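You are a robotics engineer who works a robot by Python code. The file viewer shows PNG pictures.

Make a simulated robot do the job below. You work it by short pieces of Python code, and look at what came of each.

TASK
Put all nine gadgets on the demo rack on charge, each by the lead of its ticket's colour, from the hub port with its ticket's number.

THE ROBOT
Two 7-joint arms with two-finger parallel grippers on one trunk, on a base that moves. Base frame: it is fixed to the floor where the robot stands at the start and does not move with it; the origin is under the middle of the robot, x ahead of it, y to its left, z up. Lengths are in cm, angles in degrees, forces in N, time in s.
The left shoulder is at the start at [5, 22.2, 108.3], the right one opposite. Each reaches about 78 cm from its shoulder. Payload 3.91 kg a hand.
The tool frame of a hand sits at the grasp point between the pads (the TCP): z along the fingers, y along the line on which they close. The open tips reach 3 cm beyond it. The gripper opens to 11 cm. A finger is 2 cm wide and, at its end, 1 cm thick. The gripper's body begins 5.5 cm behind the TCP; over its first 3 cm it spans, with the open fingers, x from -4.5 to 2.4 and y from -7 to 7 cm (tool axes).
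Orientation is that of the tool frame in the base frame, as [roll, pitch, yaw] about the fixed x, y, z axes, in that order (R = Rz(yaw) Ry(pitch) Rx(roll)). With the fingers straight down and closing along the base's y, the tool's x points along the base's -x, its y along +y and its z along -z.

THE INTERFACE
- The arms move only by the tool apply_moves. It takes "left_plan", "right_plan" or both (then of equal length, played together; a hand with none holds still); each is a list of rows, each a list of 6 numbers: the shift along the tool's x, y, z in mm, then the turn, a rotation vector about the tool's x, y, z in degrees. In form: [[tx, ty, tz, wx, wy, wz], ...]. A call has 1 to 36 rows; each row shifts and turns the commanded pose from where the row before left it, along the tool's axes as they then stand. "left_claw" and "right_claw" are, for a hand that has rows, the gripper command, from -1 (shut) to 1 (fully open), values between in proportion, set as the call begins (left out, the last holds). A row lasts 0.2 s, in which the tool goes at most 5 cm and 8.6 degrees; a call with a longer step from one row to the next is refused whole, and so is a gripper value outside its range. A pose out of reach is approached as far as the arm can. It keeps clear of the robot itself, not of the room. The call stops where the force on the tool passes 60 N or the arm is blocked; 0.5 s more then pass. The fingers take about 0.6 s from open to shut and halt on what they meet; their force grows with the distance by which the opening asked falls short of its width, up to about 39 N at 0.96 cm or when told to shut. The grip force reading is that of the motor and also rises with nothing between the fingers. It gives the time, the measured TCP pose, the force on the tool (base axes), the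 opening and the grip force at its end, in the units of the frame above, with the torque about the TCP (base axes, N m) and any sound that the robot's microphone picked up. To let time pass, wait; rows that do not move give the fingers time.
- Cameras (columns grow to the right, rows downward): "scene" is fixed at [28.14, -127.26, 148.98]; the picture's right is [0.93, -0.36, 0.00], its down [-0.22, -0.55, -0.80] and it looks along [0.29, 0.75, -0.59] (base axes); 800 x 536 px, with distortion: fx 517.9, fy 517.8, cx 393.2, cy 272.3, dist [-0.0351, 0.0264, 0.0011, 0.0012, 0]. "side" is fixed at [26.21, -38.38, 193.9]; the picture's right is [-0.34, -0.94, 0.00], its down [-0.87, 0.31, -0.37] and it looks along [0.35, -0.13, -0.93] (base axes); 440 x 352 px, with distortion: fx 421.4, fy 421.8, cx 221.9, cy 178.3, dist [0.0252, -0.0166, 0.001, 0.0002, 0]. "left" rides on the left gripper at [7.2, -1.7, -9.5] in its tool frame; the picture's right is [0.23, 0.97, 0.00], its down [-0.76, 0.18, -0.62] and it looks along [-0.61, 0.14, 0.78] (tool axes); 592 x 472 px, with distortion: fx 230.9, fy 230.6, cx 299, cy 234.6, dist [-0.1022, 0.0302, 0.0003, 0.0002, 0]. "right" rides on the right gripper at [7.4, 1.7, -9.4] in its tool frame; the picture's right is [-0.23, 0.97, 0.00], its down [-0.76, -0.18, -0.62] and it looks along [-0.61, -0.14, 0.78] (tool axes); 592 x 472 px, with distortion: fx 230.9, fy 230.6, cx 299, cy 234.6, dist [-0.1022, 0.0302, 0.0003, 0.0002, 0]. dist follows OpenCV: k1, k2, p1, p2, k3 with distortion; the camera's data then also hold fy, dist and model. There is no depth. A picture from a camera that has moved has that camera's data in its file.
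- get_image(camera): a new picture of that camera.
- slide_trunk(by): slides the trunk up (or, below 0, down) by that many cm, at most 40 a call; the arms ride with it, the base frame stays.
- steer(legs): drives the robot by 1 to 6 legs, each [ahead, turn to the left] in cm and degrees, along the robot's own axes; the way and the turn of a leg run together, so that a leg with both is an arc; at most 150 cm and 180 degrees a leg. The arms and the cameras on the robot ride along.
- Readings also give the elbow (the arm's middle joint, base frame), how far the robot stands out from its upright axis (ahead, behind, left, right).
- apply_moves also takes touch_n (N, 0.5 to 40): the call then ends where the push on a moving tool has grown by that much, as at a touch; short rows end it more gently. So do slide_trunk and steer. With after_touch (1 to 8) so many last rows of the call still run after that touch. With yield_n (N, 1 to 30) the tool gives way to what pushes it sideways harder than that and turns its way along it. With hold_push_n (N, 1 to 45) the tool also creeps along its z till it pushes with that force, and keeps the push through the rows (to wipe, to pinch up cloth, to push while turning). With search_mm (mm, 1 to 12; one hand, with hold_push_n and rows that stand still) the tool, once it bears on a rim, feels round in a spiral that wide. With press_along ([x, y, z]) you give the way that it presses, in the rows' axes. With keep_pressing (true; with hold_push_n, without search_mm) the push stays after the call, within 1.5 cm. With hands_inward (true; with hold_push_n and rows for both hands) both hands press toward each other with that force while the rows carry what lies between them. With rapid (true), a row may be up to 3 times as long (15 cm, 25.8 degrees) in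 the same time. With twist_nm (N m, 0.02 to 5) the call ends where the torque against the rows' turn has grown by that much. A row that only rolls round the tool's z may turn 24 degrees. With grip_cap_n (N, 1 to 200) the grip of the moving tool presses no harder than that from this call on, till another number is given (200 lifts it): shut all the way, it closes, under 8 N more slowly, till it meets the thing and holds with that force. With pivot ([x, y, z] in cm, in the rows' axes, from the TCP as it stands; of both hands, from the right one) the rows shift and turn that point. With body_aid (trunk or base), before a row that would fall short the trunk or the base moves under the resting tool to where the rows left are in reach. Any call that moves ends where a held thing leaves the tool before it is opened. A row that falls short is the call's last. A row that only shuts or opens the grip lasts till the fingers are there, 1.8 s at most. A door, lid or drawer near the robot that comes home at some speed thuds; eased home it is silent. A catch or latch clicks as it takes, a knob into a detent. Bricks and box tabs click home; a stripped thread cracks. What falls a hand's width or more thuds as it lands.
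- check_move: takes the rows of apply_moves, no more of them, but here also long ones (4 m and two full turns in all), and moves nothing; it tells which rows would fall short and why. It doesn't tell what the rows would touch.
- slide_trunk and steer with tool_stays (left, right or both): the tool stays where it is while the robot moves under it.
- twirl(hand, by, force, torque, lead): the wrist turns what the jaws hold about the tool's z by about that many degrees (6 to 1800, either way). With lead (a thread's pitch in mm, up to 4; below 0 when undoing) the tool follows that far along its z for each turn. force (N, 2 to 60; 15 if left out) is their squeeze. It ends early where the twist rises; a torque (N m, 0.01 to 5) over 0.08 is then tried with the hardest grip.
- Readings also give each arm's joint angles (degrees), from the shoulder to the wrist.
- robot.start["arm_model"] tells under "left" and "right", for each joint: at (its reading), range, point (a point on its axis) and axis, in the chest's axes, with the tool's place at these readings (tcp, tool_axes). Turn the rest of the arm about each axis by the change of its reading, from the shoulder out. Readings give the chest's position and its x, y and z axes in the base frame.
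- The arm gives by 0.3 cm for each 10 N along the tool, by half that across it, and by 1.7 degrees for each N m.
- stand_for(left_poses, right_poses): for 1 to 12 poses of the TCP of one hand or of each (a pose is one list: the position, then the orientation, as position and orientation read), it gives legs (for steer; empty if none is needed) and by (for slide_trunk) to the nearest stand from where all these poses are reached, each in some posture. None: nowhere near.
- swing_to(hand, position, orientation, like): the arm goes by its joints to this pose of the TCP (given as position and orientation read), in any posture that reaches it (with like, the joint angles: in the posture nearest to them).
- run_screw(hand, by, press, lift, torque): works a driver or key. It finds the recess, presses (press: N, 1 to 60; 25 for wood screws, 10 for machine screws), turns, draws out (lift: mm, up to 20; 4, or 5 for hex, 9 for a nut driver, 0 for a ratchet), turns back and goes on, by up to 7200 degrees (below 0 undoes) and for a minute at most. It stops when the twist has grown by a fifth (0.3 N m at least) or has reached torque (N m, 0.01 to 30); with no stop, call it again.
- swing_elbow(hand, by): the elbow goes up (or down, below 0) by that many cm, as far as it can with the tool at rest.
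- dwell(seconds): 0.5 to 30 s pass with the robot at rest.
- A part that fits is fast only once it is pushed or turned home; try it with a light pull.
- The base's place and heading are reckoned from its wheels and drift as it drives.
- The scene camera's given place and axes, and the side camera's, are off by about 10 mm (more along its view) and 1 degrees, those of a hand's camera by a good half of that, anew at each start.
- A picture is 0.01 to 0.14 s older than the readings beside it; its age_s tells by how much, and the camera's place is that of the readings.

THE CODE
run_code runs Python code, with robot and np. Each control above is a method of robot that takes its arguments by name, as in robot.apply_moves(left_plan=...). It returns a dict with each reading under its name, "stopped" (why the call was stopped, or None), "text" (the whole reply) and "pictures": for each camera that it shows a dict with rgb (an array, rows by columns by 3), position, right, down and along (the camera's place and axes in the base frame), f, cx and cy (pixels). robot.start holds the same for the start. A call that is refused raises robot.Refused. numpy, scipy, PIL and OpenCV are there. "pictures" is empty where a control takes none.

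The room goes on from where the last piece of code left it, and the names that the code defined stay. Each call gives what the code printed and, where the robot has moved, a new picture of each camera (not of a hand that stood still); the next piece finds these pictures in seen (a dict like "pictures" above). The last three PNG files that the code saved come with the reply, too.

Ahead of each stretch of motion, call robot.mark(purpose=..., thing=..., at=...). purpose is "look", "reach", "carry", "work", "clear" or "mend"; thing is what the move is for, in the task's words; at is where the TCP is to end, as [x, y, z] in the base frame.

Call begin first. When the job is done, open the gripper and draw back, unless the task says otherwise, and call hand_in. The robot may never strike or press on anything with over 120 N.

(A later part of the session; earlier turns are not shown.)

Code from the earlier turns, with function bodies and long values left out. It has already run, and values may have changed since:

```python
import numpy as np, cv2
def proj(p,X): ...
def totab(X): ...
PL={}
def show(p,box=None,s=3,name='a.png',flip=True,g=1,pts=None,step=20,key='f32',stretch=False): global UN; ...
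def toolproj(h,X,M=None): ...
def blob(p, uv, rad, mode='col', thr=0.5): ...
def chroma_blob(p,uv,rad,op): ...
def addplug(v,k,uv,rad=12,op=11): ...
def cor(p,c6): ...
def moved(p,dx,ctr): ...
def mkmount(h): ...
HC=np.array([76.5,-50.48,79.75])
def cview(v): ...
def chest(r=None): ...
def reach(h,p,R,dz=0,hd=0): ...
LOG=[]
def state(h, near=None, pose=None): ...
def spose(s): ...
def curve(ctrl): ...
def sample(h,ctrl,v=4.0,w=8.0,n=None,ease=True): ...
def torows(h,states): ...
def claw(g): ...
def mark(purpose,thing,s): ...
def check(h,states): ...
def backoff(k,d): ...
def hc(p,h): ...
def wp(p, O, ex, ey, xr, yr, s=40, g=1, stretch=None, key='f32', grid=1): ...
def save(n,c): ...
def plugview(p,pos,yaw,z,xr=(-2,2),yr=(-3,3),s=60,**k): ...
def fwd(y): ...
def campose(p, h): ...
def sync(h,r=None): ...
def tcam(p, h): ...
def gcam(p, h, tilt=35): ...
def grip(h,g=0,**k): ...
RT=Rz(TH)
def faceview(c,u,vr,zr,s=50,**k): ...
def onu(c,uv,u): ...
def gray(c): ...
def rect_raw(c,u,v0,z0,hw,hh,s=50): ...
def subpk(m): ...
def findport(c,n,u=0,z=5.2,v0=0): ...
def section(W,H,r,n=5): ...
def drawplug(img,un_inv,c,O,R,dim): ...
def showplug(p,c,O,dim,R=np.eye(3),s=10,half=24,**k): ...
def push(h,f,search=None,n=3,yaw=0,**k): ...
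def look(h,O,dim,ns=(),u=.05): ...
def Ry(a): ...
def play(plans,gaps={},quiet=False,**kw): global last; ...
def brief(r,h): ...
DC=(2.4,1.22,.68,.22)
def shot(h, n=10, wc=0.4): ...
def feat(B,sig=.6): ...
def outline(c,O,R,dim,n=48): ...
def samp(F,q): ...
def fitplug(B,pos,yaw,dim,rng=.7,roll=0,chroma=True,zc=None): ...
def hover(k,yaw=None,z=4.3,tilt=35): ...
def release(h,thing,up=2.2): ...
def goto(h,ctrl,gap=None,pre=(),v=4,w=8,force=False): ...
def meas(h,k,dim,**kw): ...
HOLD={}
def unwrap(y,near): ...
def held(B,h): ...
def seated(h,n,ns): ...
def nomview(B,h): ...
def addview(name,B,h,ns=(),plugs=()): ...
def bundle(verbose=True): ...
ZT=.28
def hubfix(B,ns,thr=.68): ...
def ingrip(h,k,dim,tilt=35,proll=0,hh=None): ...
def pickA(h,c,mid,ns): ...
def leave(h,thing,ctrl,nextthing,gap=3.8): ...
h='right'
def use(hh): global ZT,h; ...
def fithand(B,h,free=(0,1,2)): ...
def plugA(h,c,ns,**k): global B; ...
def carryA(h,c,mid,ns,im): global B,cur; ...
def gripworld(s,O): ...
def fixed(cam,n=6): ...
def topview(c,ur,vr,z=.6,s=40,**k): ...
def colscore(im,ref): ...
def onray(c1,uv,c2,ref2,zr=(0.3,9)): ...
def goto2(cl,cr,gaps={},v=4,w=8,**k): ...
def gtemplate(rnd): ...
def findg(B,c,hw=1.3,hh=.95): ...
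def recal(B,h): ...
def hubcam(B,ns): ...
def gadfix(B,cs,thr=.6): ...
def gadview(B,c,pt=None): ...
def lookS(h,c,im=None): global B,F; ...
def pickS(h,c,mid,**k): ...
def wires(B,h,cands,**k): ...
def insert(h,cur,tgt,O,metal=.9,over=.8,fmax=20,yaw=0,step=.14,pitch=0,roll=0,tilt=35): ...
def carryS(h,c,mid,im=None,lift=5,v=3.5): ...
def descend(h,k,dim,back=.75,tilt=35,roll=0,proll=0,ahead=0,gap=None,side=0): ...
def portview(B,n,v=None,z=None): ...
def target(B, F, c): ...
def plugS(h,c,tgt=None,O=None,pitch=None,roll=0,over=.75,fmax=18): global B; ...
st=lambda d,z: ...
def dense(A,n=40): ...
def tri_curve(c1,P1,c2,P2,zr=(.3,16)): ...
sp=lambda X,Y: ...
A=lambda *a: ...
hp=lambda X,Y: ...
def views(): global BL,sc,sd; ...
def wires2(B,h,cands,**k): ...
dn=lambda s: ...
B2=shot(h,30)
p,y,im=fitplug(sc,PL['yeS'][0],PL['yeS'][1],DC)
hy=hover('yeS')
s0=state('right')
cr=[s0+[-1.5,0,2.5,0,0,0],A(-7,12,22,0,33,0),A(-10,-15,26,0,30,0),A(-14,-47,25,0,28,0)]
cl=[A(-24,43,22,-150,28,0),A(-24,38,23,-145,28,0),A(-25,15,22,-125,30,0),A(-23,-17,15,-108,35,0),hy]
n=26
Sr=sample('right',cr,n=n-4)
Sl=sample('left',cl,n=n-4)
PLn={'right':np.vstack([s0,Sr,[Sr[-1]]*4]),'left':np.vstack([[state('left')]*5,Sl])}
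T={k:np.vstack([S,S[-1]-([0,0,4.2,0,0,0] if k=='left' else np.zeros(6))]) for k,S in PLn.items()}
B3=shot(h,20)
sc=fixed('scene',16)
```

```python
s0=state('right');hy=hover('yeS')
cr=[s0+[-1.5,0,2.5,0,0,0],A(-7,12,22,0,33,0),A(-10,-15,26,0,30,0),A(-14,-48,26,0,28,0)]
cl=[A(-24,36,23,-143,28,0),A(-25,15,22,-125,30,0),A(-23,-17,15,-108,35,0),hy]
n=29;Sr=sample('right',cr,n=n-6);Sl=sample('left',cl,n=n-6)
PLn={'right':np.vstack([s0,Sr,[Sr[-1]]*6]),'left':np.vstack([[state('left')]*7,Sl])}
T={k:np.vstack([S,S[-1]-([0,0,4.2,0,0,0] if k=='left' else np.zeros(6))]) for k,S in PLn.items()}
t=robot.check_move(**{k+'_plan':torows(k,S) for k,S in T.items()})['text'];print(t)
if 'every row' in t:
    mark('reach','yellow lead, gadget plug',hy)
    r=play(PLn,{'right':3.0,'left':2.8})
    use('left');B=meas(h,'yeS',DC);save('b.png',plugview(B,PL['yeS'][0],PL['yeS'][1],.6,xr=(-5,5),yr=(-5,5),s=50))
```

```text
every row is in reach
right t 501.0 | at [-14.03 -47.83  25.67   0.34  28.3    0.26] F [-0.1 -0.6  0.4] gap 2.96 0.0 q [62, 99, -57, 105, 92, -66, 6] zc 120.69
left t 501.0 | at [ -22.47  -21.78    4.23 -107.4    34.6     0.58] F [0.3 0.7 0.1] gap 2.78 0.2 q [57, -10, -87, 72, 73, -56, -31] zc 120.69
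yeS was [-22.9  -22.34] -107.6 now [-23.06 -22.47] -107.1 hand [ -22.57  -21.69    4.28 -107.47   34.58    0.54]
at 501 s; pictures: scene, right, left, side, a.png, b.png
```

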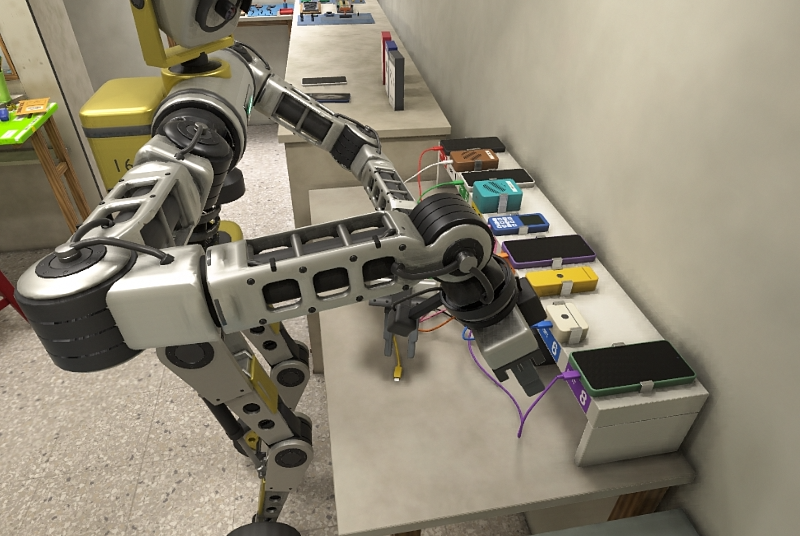

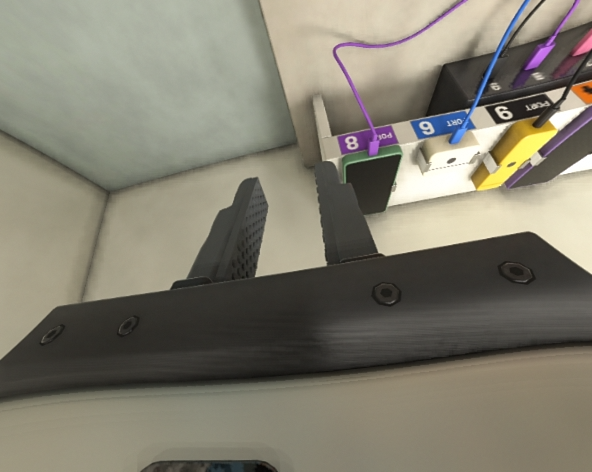

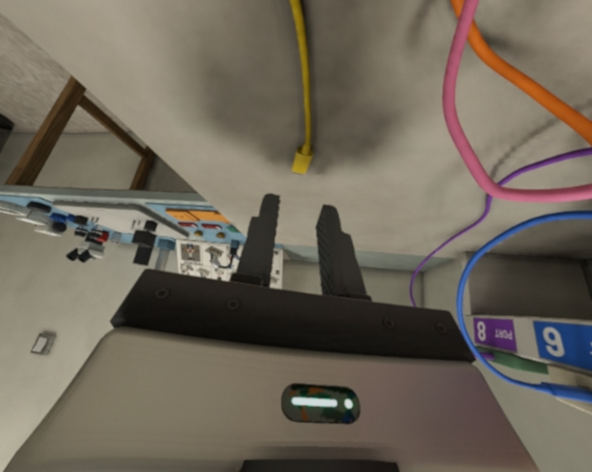

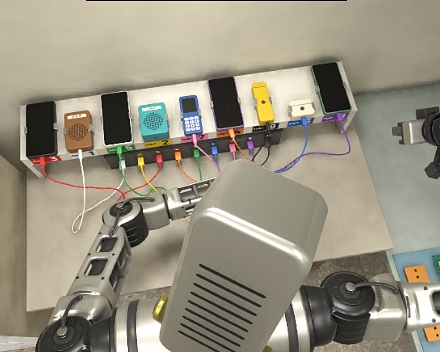

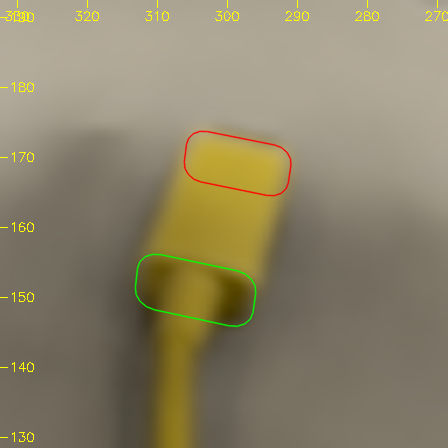

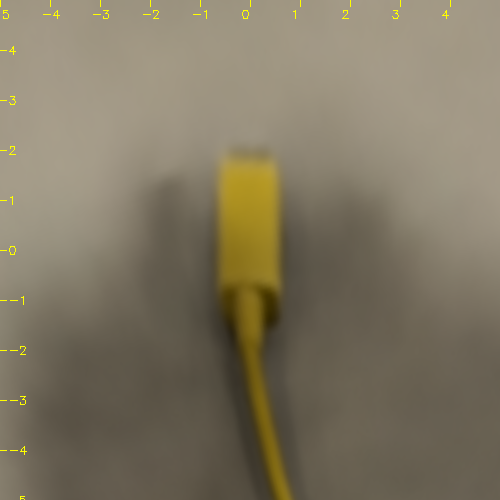

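```python
mid=[A(-22,-16,18,-88,35,0),A(-15,1,21,-38,35,0)]
goal=A(-5.1,9.2,15.6,0,35,0)
S=sample(h,[state(h)+[0,0,1,0,0,0]]+mid+[goal+[-4,0,.5,0,0,0],goal,goal+[3.5,.6,0,0,0,0]],v=3.5,w=7.5);cc=check(h,S)
if 'every row' in cc['text']:
    mark('reach','yellow lead, gadget plug',np.r_[PL['yeS'][0][:2]-.72*fwd(-107),ZT,-107,35,0])
    pickS(h,'ye',mid,v=3.0,lift=6)
```

```text
check: every row is in reach
  (resync)
left t 504.6 | at [ -22.47  -21.95    0.23 -106.96   34.4     0.5 ] F [ 0.5  0.4 -0.5] gap 2.78 0.0 q [53, -11, -89, 65, 72, -53, -35] zc 120.68
   > a touch in row 10; it went on from row 15
in grip frame: shoulder 1.88 side -0.30 yaw 1.2 z 0.31
left t 505.2 | at [ -22.49  -21.97    0.25 -106.96   34.4     0.5 ] F [-0.4  0.2  0.5] gap 1.09 38.7 q [53, -11, -89, 66, 72, -53, -35] zc 120.69
left t 509.7 | at [-5.19  9.29 15.96  0.16 35.8   0.08] F [-0.5 -0.4 -0.3] gap 1.09 39.0 q [61, 27, -71, 112, 33, -95, 73] zc 120.68
sockets [('gr', 0.44, np.float64(-0.45), np.float64(-0.34)), ('ye', 0.7, np.float64(-0.11), np.float64(-0.11)), ('or', 0.63, np.float64(-0.47), np.float64(0.33))]
hand [-5.15  9.31 15.89  0.23 35.74  0.11]
in hand: shoulder [1.88 0.   0.39] nose-up -12.6 roll -2.4
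at 510 s; pictures: scene, left, side, a.png
```

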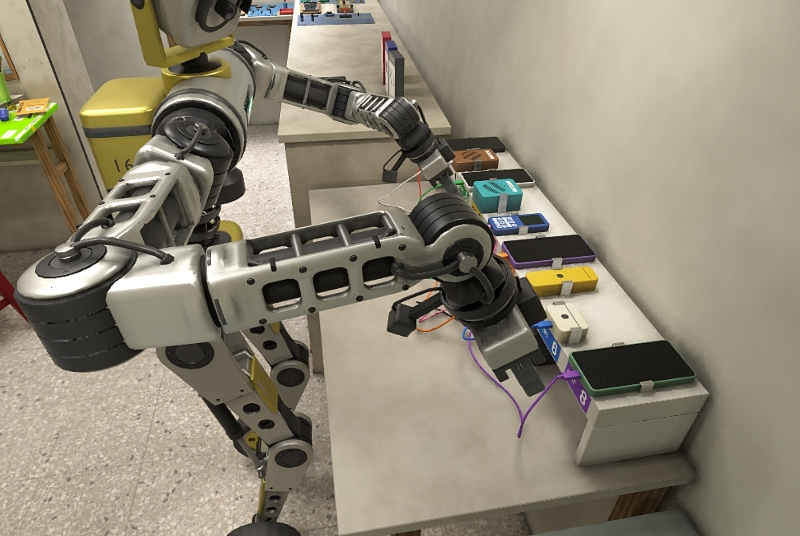

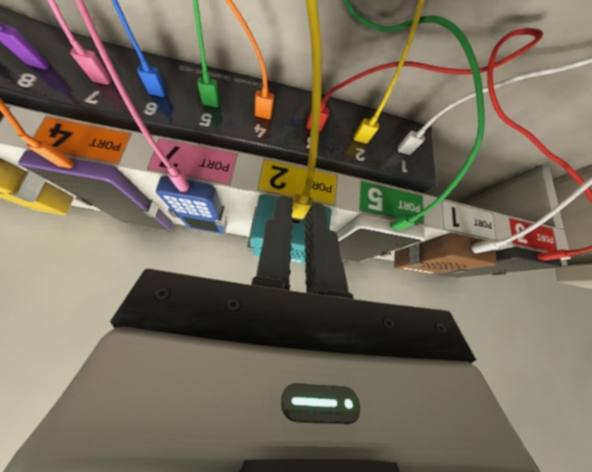

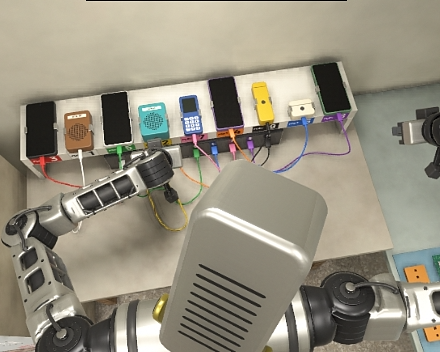

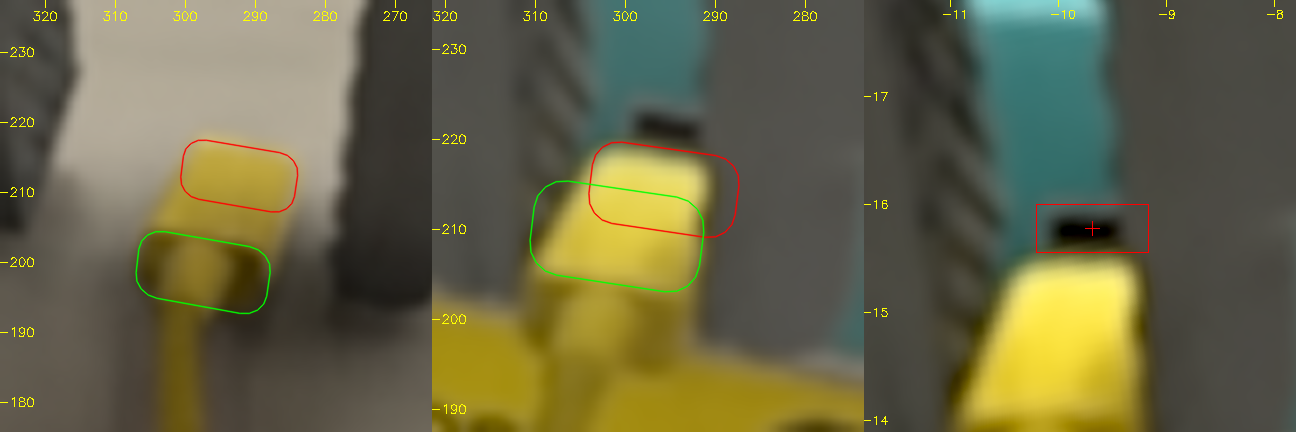

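```python
B=shot(h,30);print(HOLD[h]['O'],B['s'],totab(B['position']),state(h))
save('a.png',wires2(B,h,[([1.88,0,.26],0),([1.88,0,.30],1.5),([1.88,0,.34],3)],g=.9))
save('b.png',faceview(B,-.2,(8.3,11.3),(14.3,17.3),200,g=.9,grid=.25,stretch=[1,75]))
save('c.png',faceview(B,.3,(-15,35),(9,19),28,g=.9,grid=1))
```

```text
[1.88 0.   0.26] [-5.15  9.31 15.89  0.23 35.74  0.11] [-19.08   7.32  22.41] [-5.08  9.2  15.63  0.   35.    0.  ]
at 510 s; pictures: a.png, b.png, c.png
```

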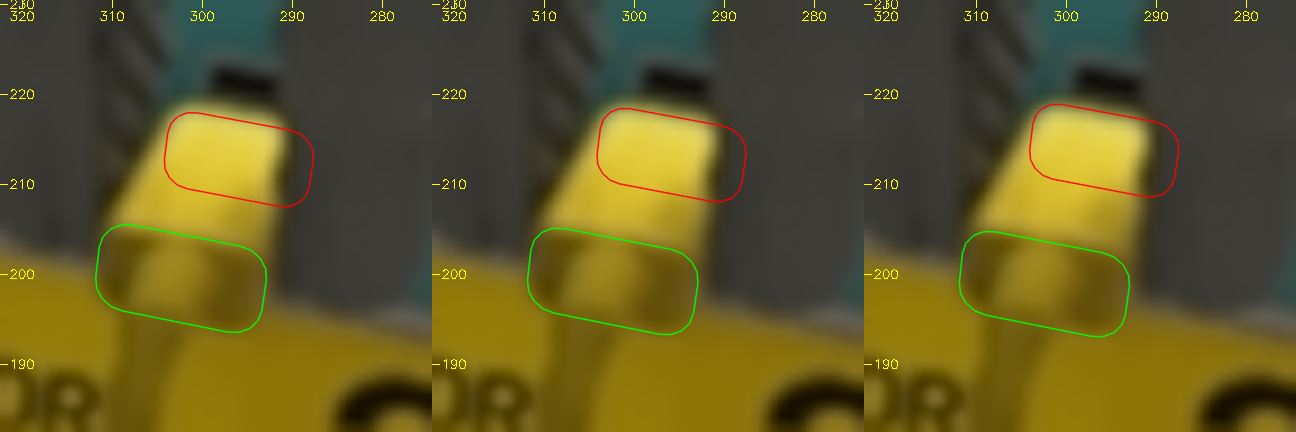

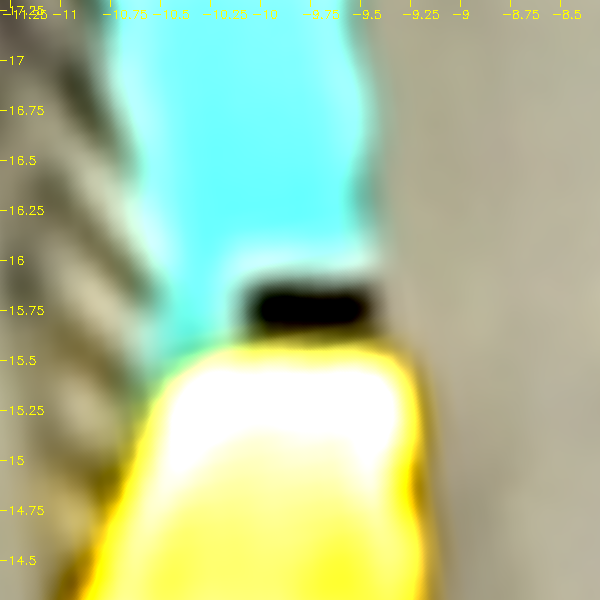

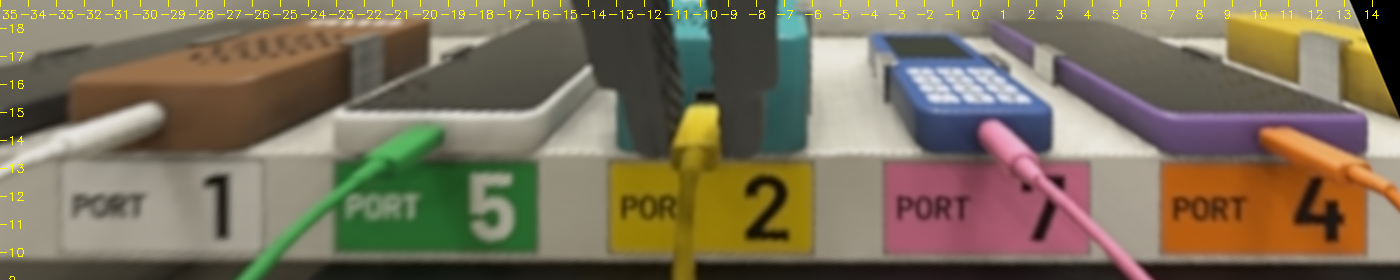

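```python
O=np.array([1.88,0,.32]);pitch=1.8;tg=np.array([-.28,9.65,15.77]);B0=B
Ow=Ry(pitch)@O;want=np.r_[tg-Ow,0,35-pitch,0];s0=state(h);d=want-B['s'];d[3:]*=np.abs(d[3:])>.6;free=d[0]-.68-.4
mark('work','yellow lead, plug into the teal speaker',want)
r=play({h:np.array([np.r_[s0[0]+free*a,s0[1:]+d[1:]*f] for a,f in zip((.2,.55,.85,1),(.45,.85,1,1))])})
B=shot(h,30);print(B['s'],want)
def plane(P,u,vr,zr,st=.02):
    V,Z=np.meshgrid(np.arange(*vr,st),np.arange(*zr,st));X=np.stack([np.full_like(V,u),V,Z],-1).reshape(-1,3);uv=proj(P,(RT@X.T).T+HC)
    return cv2.remap(P['f32'],uv[:,0].reshape(V.shape).astype('f'),uv[:,1].reshape(V.shape).astype('f'),cv2.INTER_CUBIC)
for vr in[(-3,3.9),(5.5,8.8),(15.3,18.5)]:
    T=plane(B0,.22,vr,(9.8,13));I=plane(B,.22,(vr[0]-.5,vr[1]+.5),(9.3,13.5));m=cv2.matchTemplate(I,T,cv2.TM_CCOEFF_NORMED);_,q,_,l=cv2.minMaxLoc(m);print(vr,round(q,3),'shift v,z',np.round(np.array(l)*.02-.5,2))
save('a.png',np.hstack([faceview(X,-.28,(6,13.5),(12.5,18.5),80,g=.9,grid=.5) for X in(B0,B)]))
```

```text
left t 510.8 | at [-3.27  9.72 15.5   0.22 33.    0.34] F [ 0.2  0.9 -0.6] gap 1.09 38.8 q [62, 26, -69, 106, 36, -93, 69] zc 120.68
[-3.28  9.69 15.41  0.25 33.02  0.34] [-2.17  9.65 15.51  0.   33.2   0.  ]
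(-3, 3.9) 0.968 shift v,z [0.04 0.04]
(5.5, 8.8) 0.989 shift v,z [0.04 0.04]
(15.3, 18.5) 0.996 shift v,z [0.02 0.04]
at 511 s; pictures: scene, left, side, a.png
```

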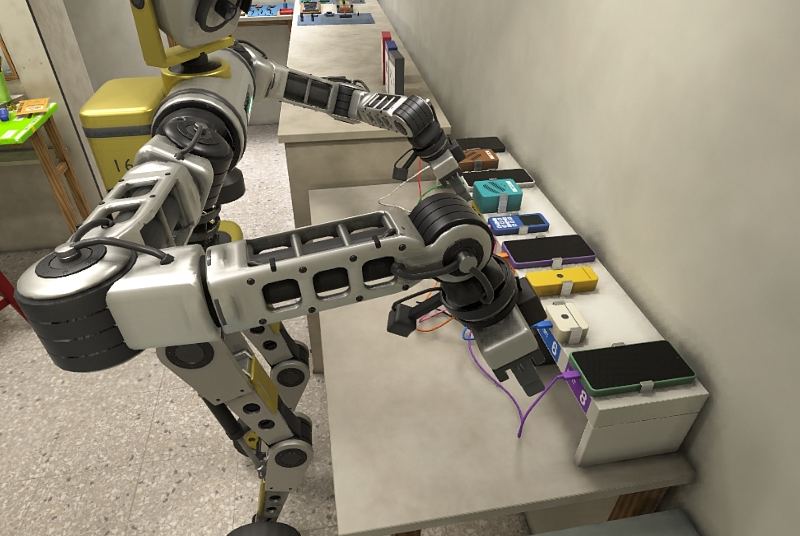

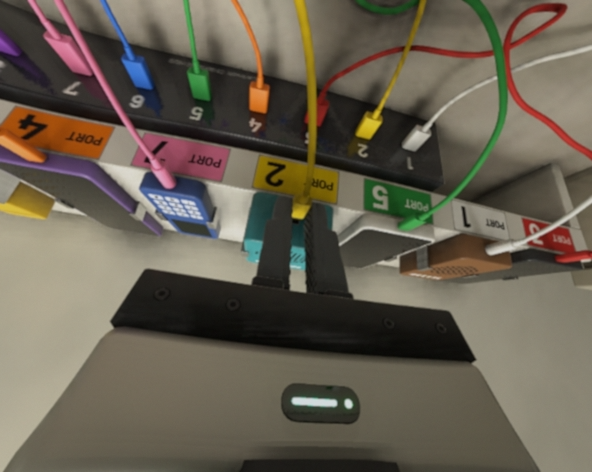

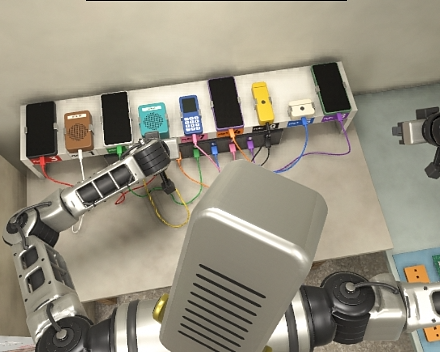

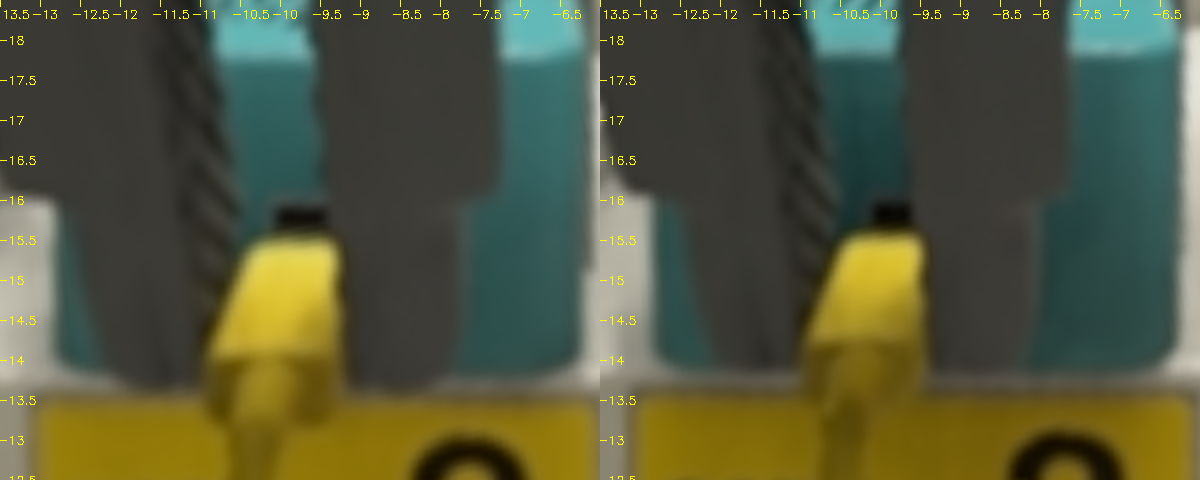

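```python
ok=plugS(h,'ye',tgt=[-.28,9.68,15.81],O=[1.88,0,.32],pitch=1.8)
```

```text
left t 515.3 | at [-1.99  9.7  15.61  0.26 33.1   0.25] F [ 3.8 -0.8 -4.1] gap 1.09 38.8 q [63, 26, -69, 103, 36, -92, 67] zc 120.74
   > heard: snap
snap True socket from finger corner [1.69 0.04 0.24] assumed [1.88 0.   0.32]
at 515 s; pictures: scene, left, side
```

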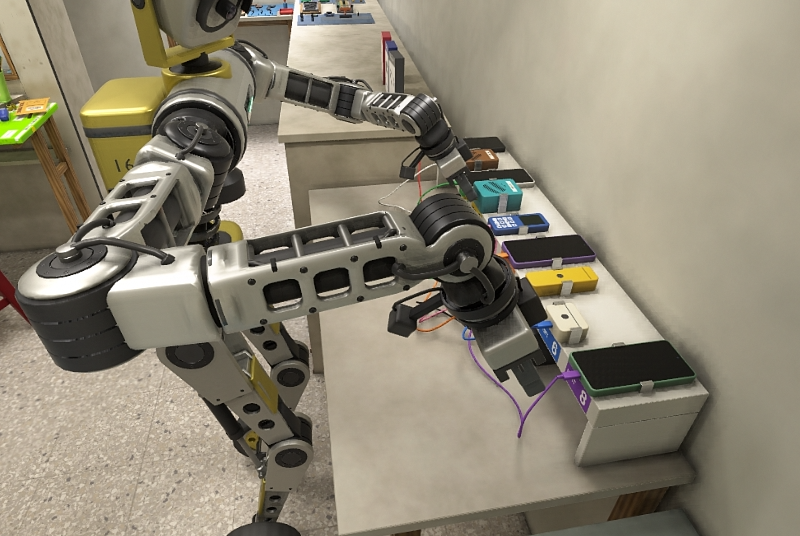

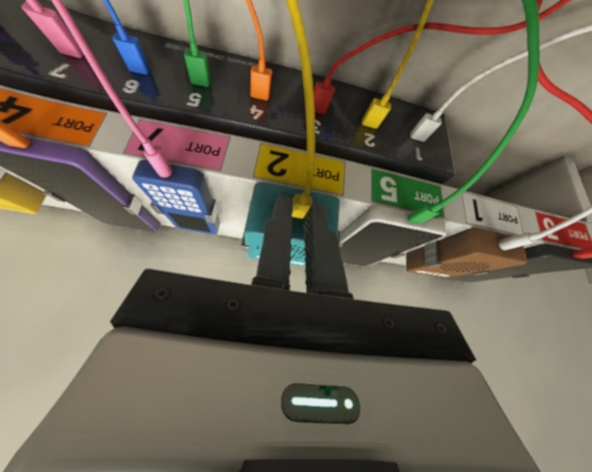

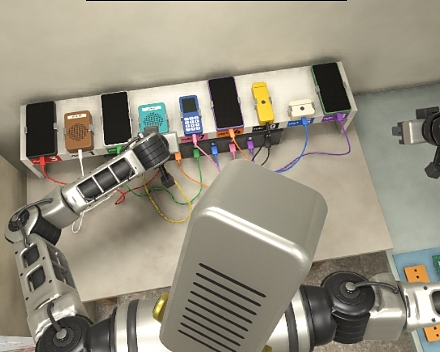

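```python
s0=state(h);end=A(-13,27,29,-12,24,0)
mark('clear','yellow lead',end)
r=goto(h,[s0+[-1.8,0,3,0,0,0],A(-7,13,24,-3,30,0),end],gap=4.0,pre=[s0],v=3.5)
print([(round(x['t'],1),[l for l in x['text'].split('\n') if 'heard' in l]) for x in LOG if 'heard' in x['text']])
sd=fixed('side',16);sc=fixed('scene',16);BL=shot('left',16);BR=shot('right',16)
show(sd,(10,55,370,260),4,'a.png',flip=False,g=.9)
show(BL,(0,0,592,290),2.4,'b.png',g=.85)
show(BR,(300,0,592,230),4,'c.png',g=.85)
```

```text
(resync)
left t 518.6 | at [-13.69  26.85  29.32 -11.62  24.5    0.18] F [ 0.6  0.1 -0.4] gap 4.0 0.1 q [66, 63, -42, 129, 78, -101, 46] zc 120.65
[(45.4, ['heard: snap']), (69.1, ['heard: snap']), (93.8, ['heard: snap']), (109.4, ['heard: snap']), (124.1, ['heard: snap']), (142.4, ['heard: snap']), (164.9, ['heard: snap']), (214.5, ['heard: snap']), (236.5, ['heard: snap']), (262.1, ['heard: snap']), (342.5, ['heard: snap']), (359.4, ['heard: snap']), (375.4, ['heard: snap']), (387.1, ['heard: pop']), (421.6, ['heard: snap']), (436.2, ['heard: snap']), (455.2, ['heard: snap']), (471.4, ['heard: snap']), (494.3, ['heard: snap']), (515.3, ['heard: snap'])]
at 519 s; pictures: scene, left, side, a.png, b.png, c.png
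```

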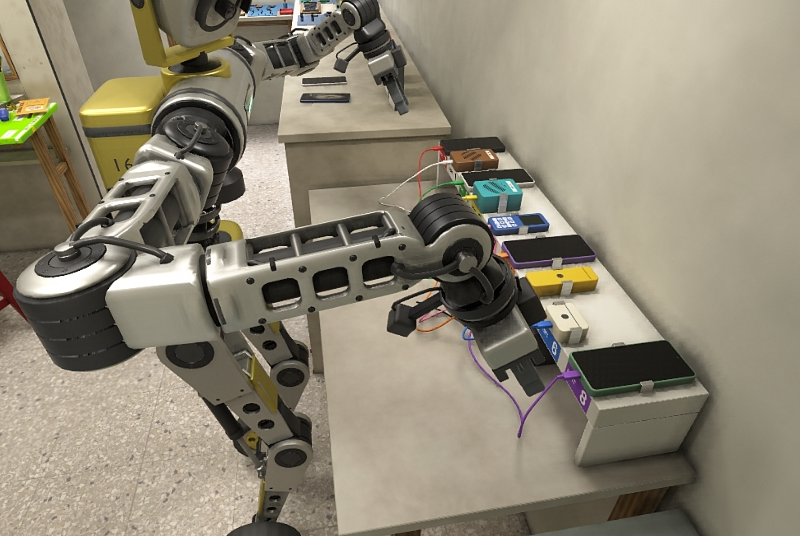

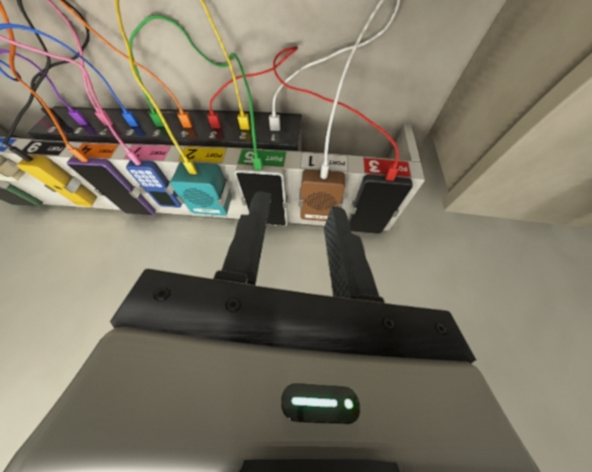

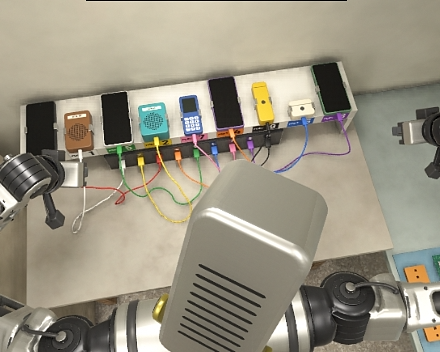

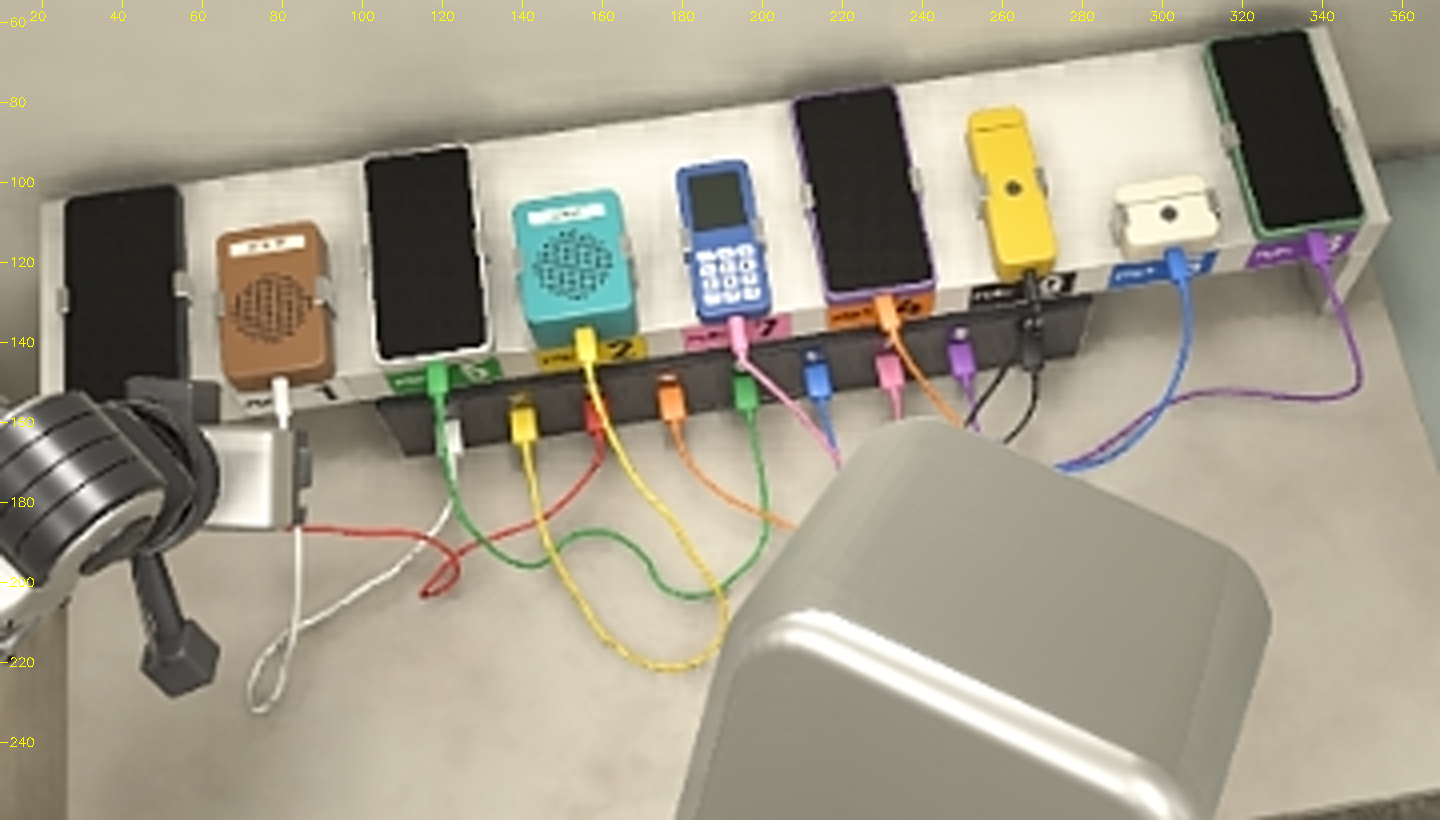

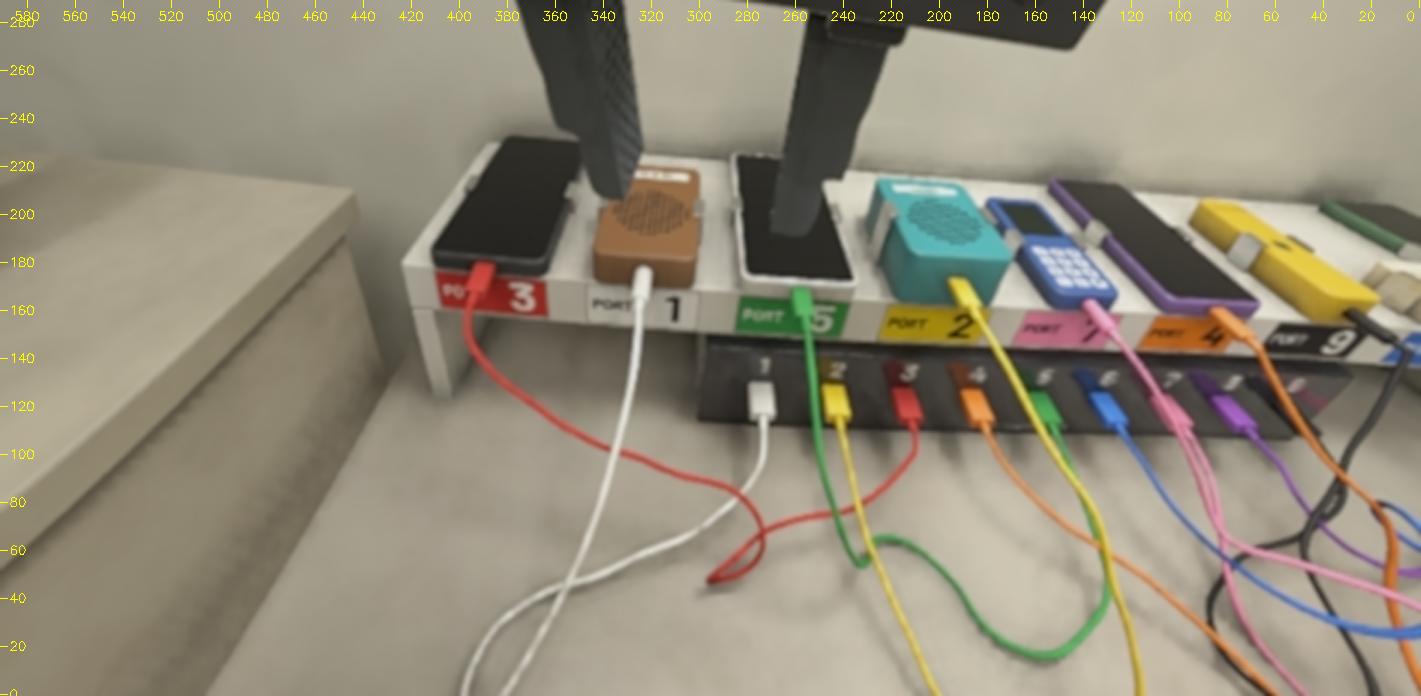

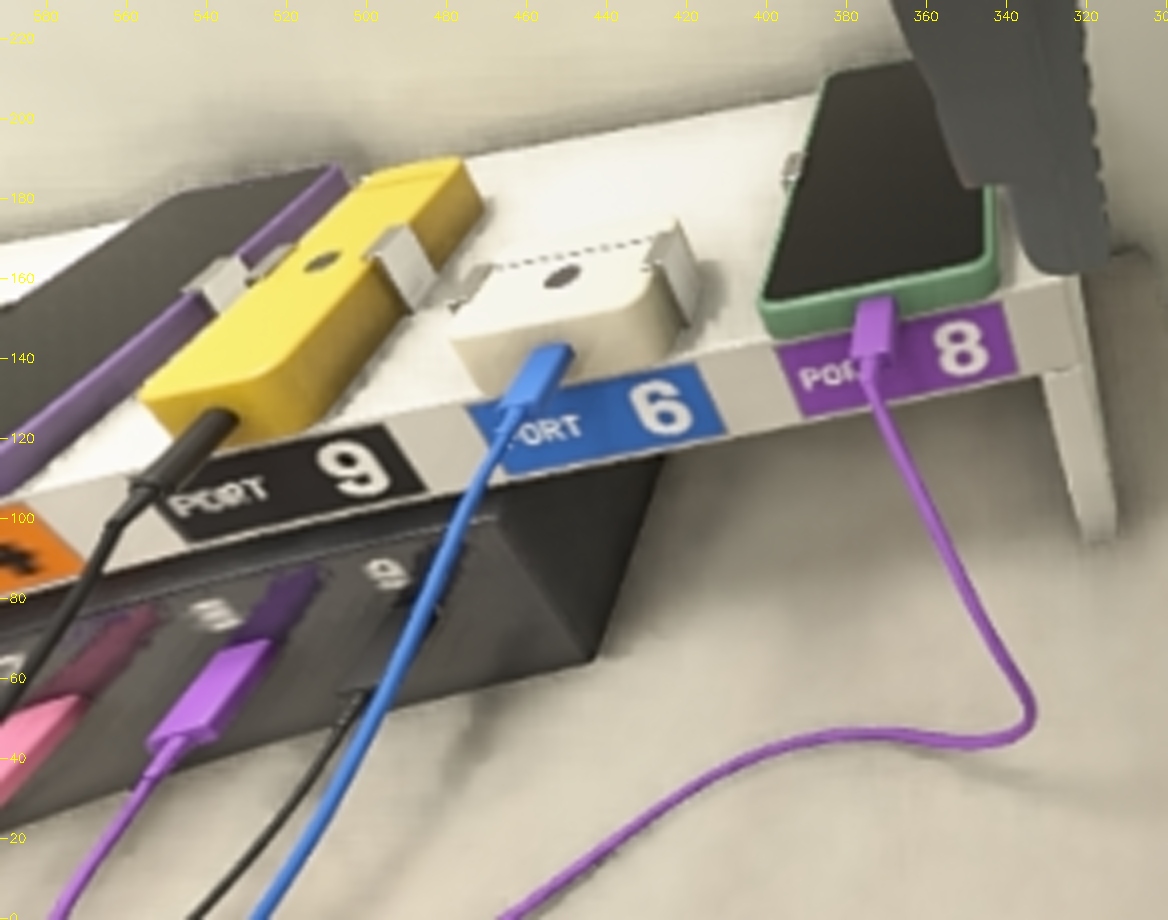

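Request:
hand_in()

```text
Handed in.
```

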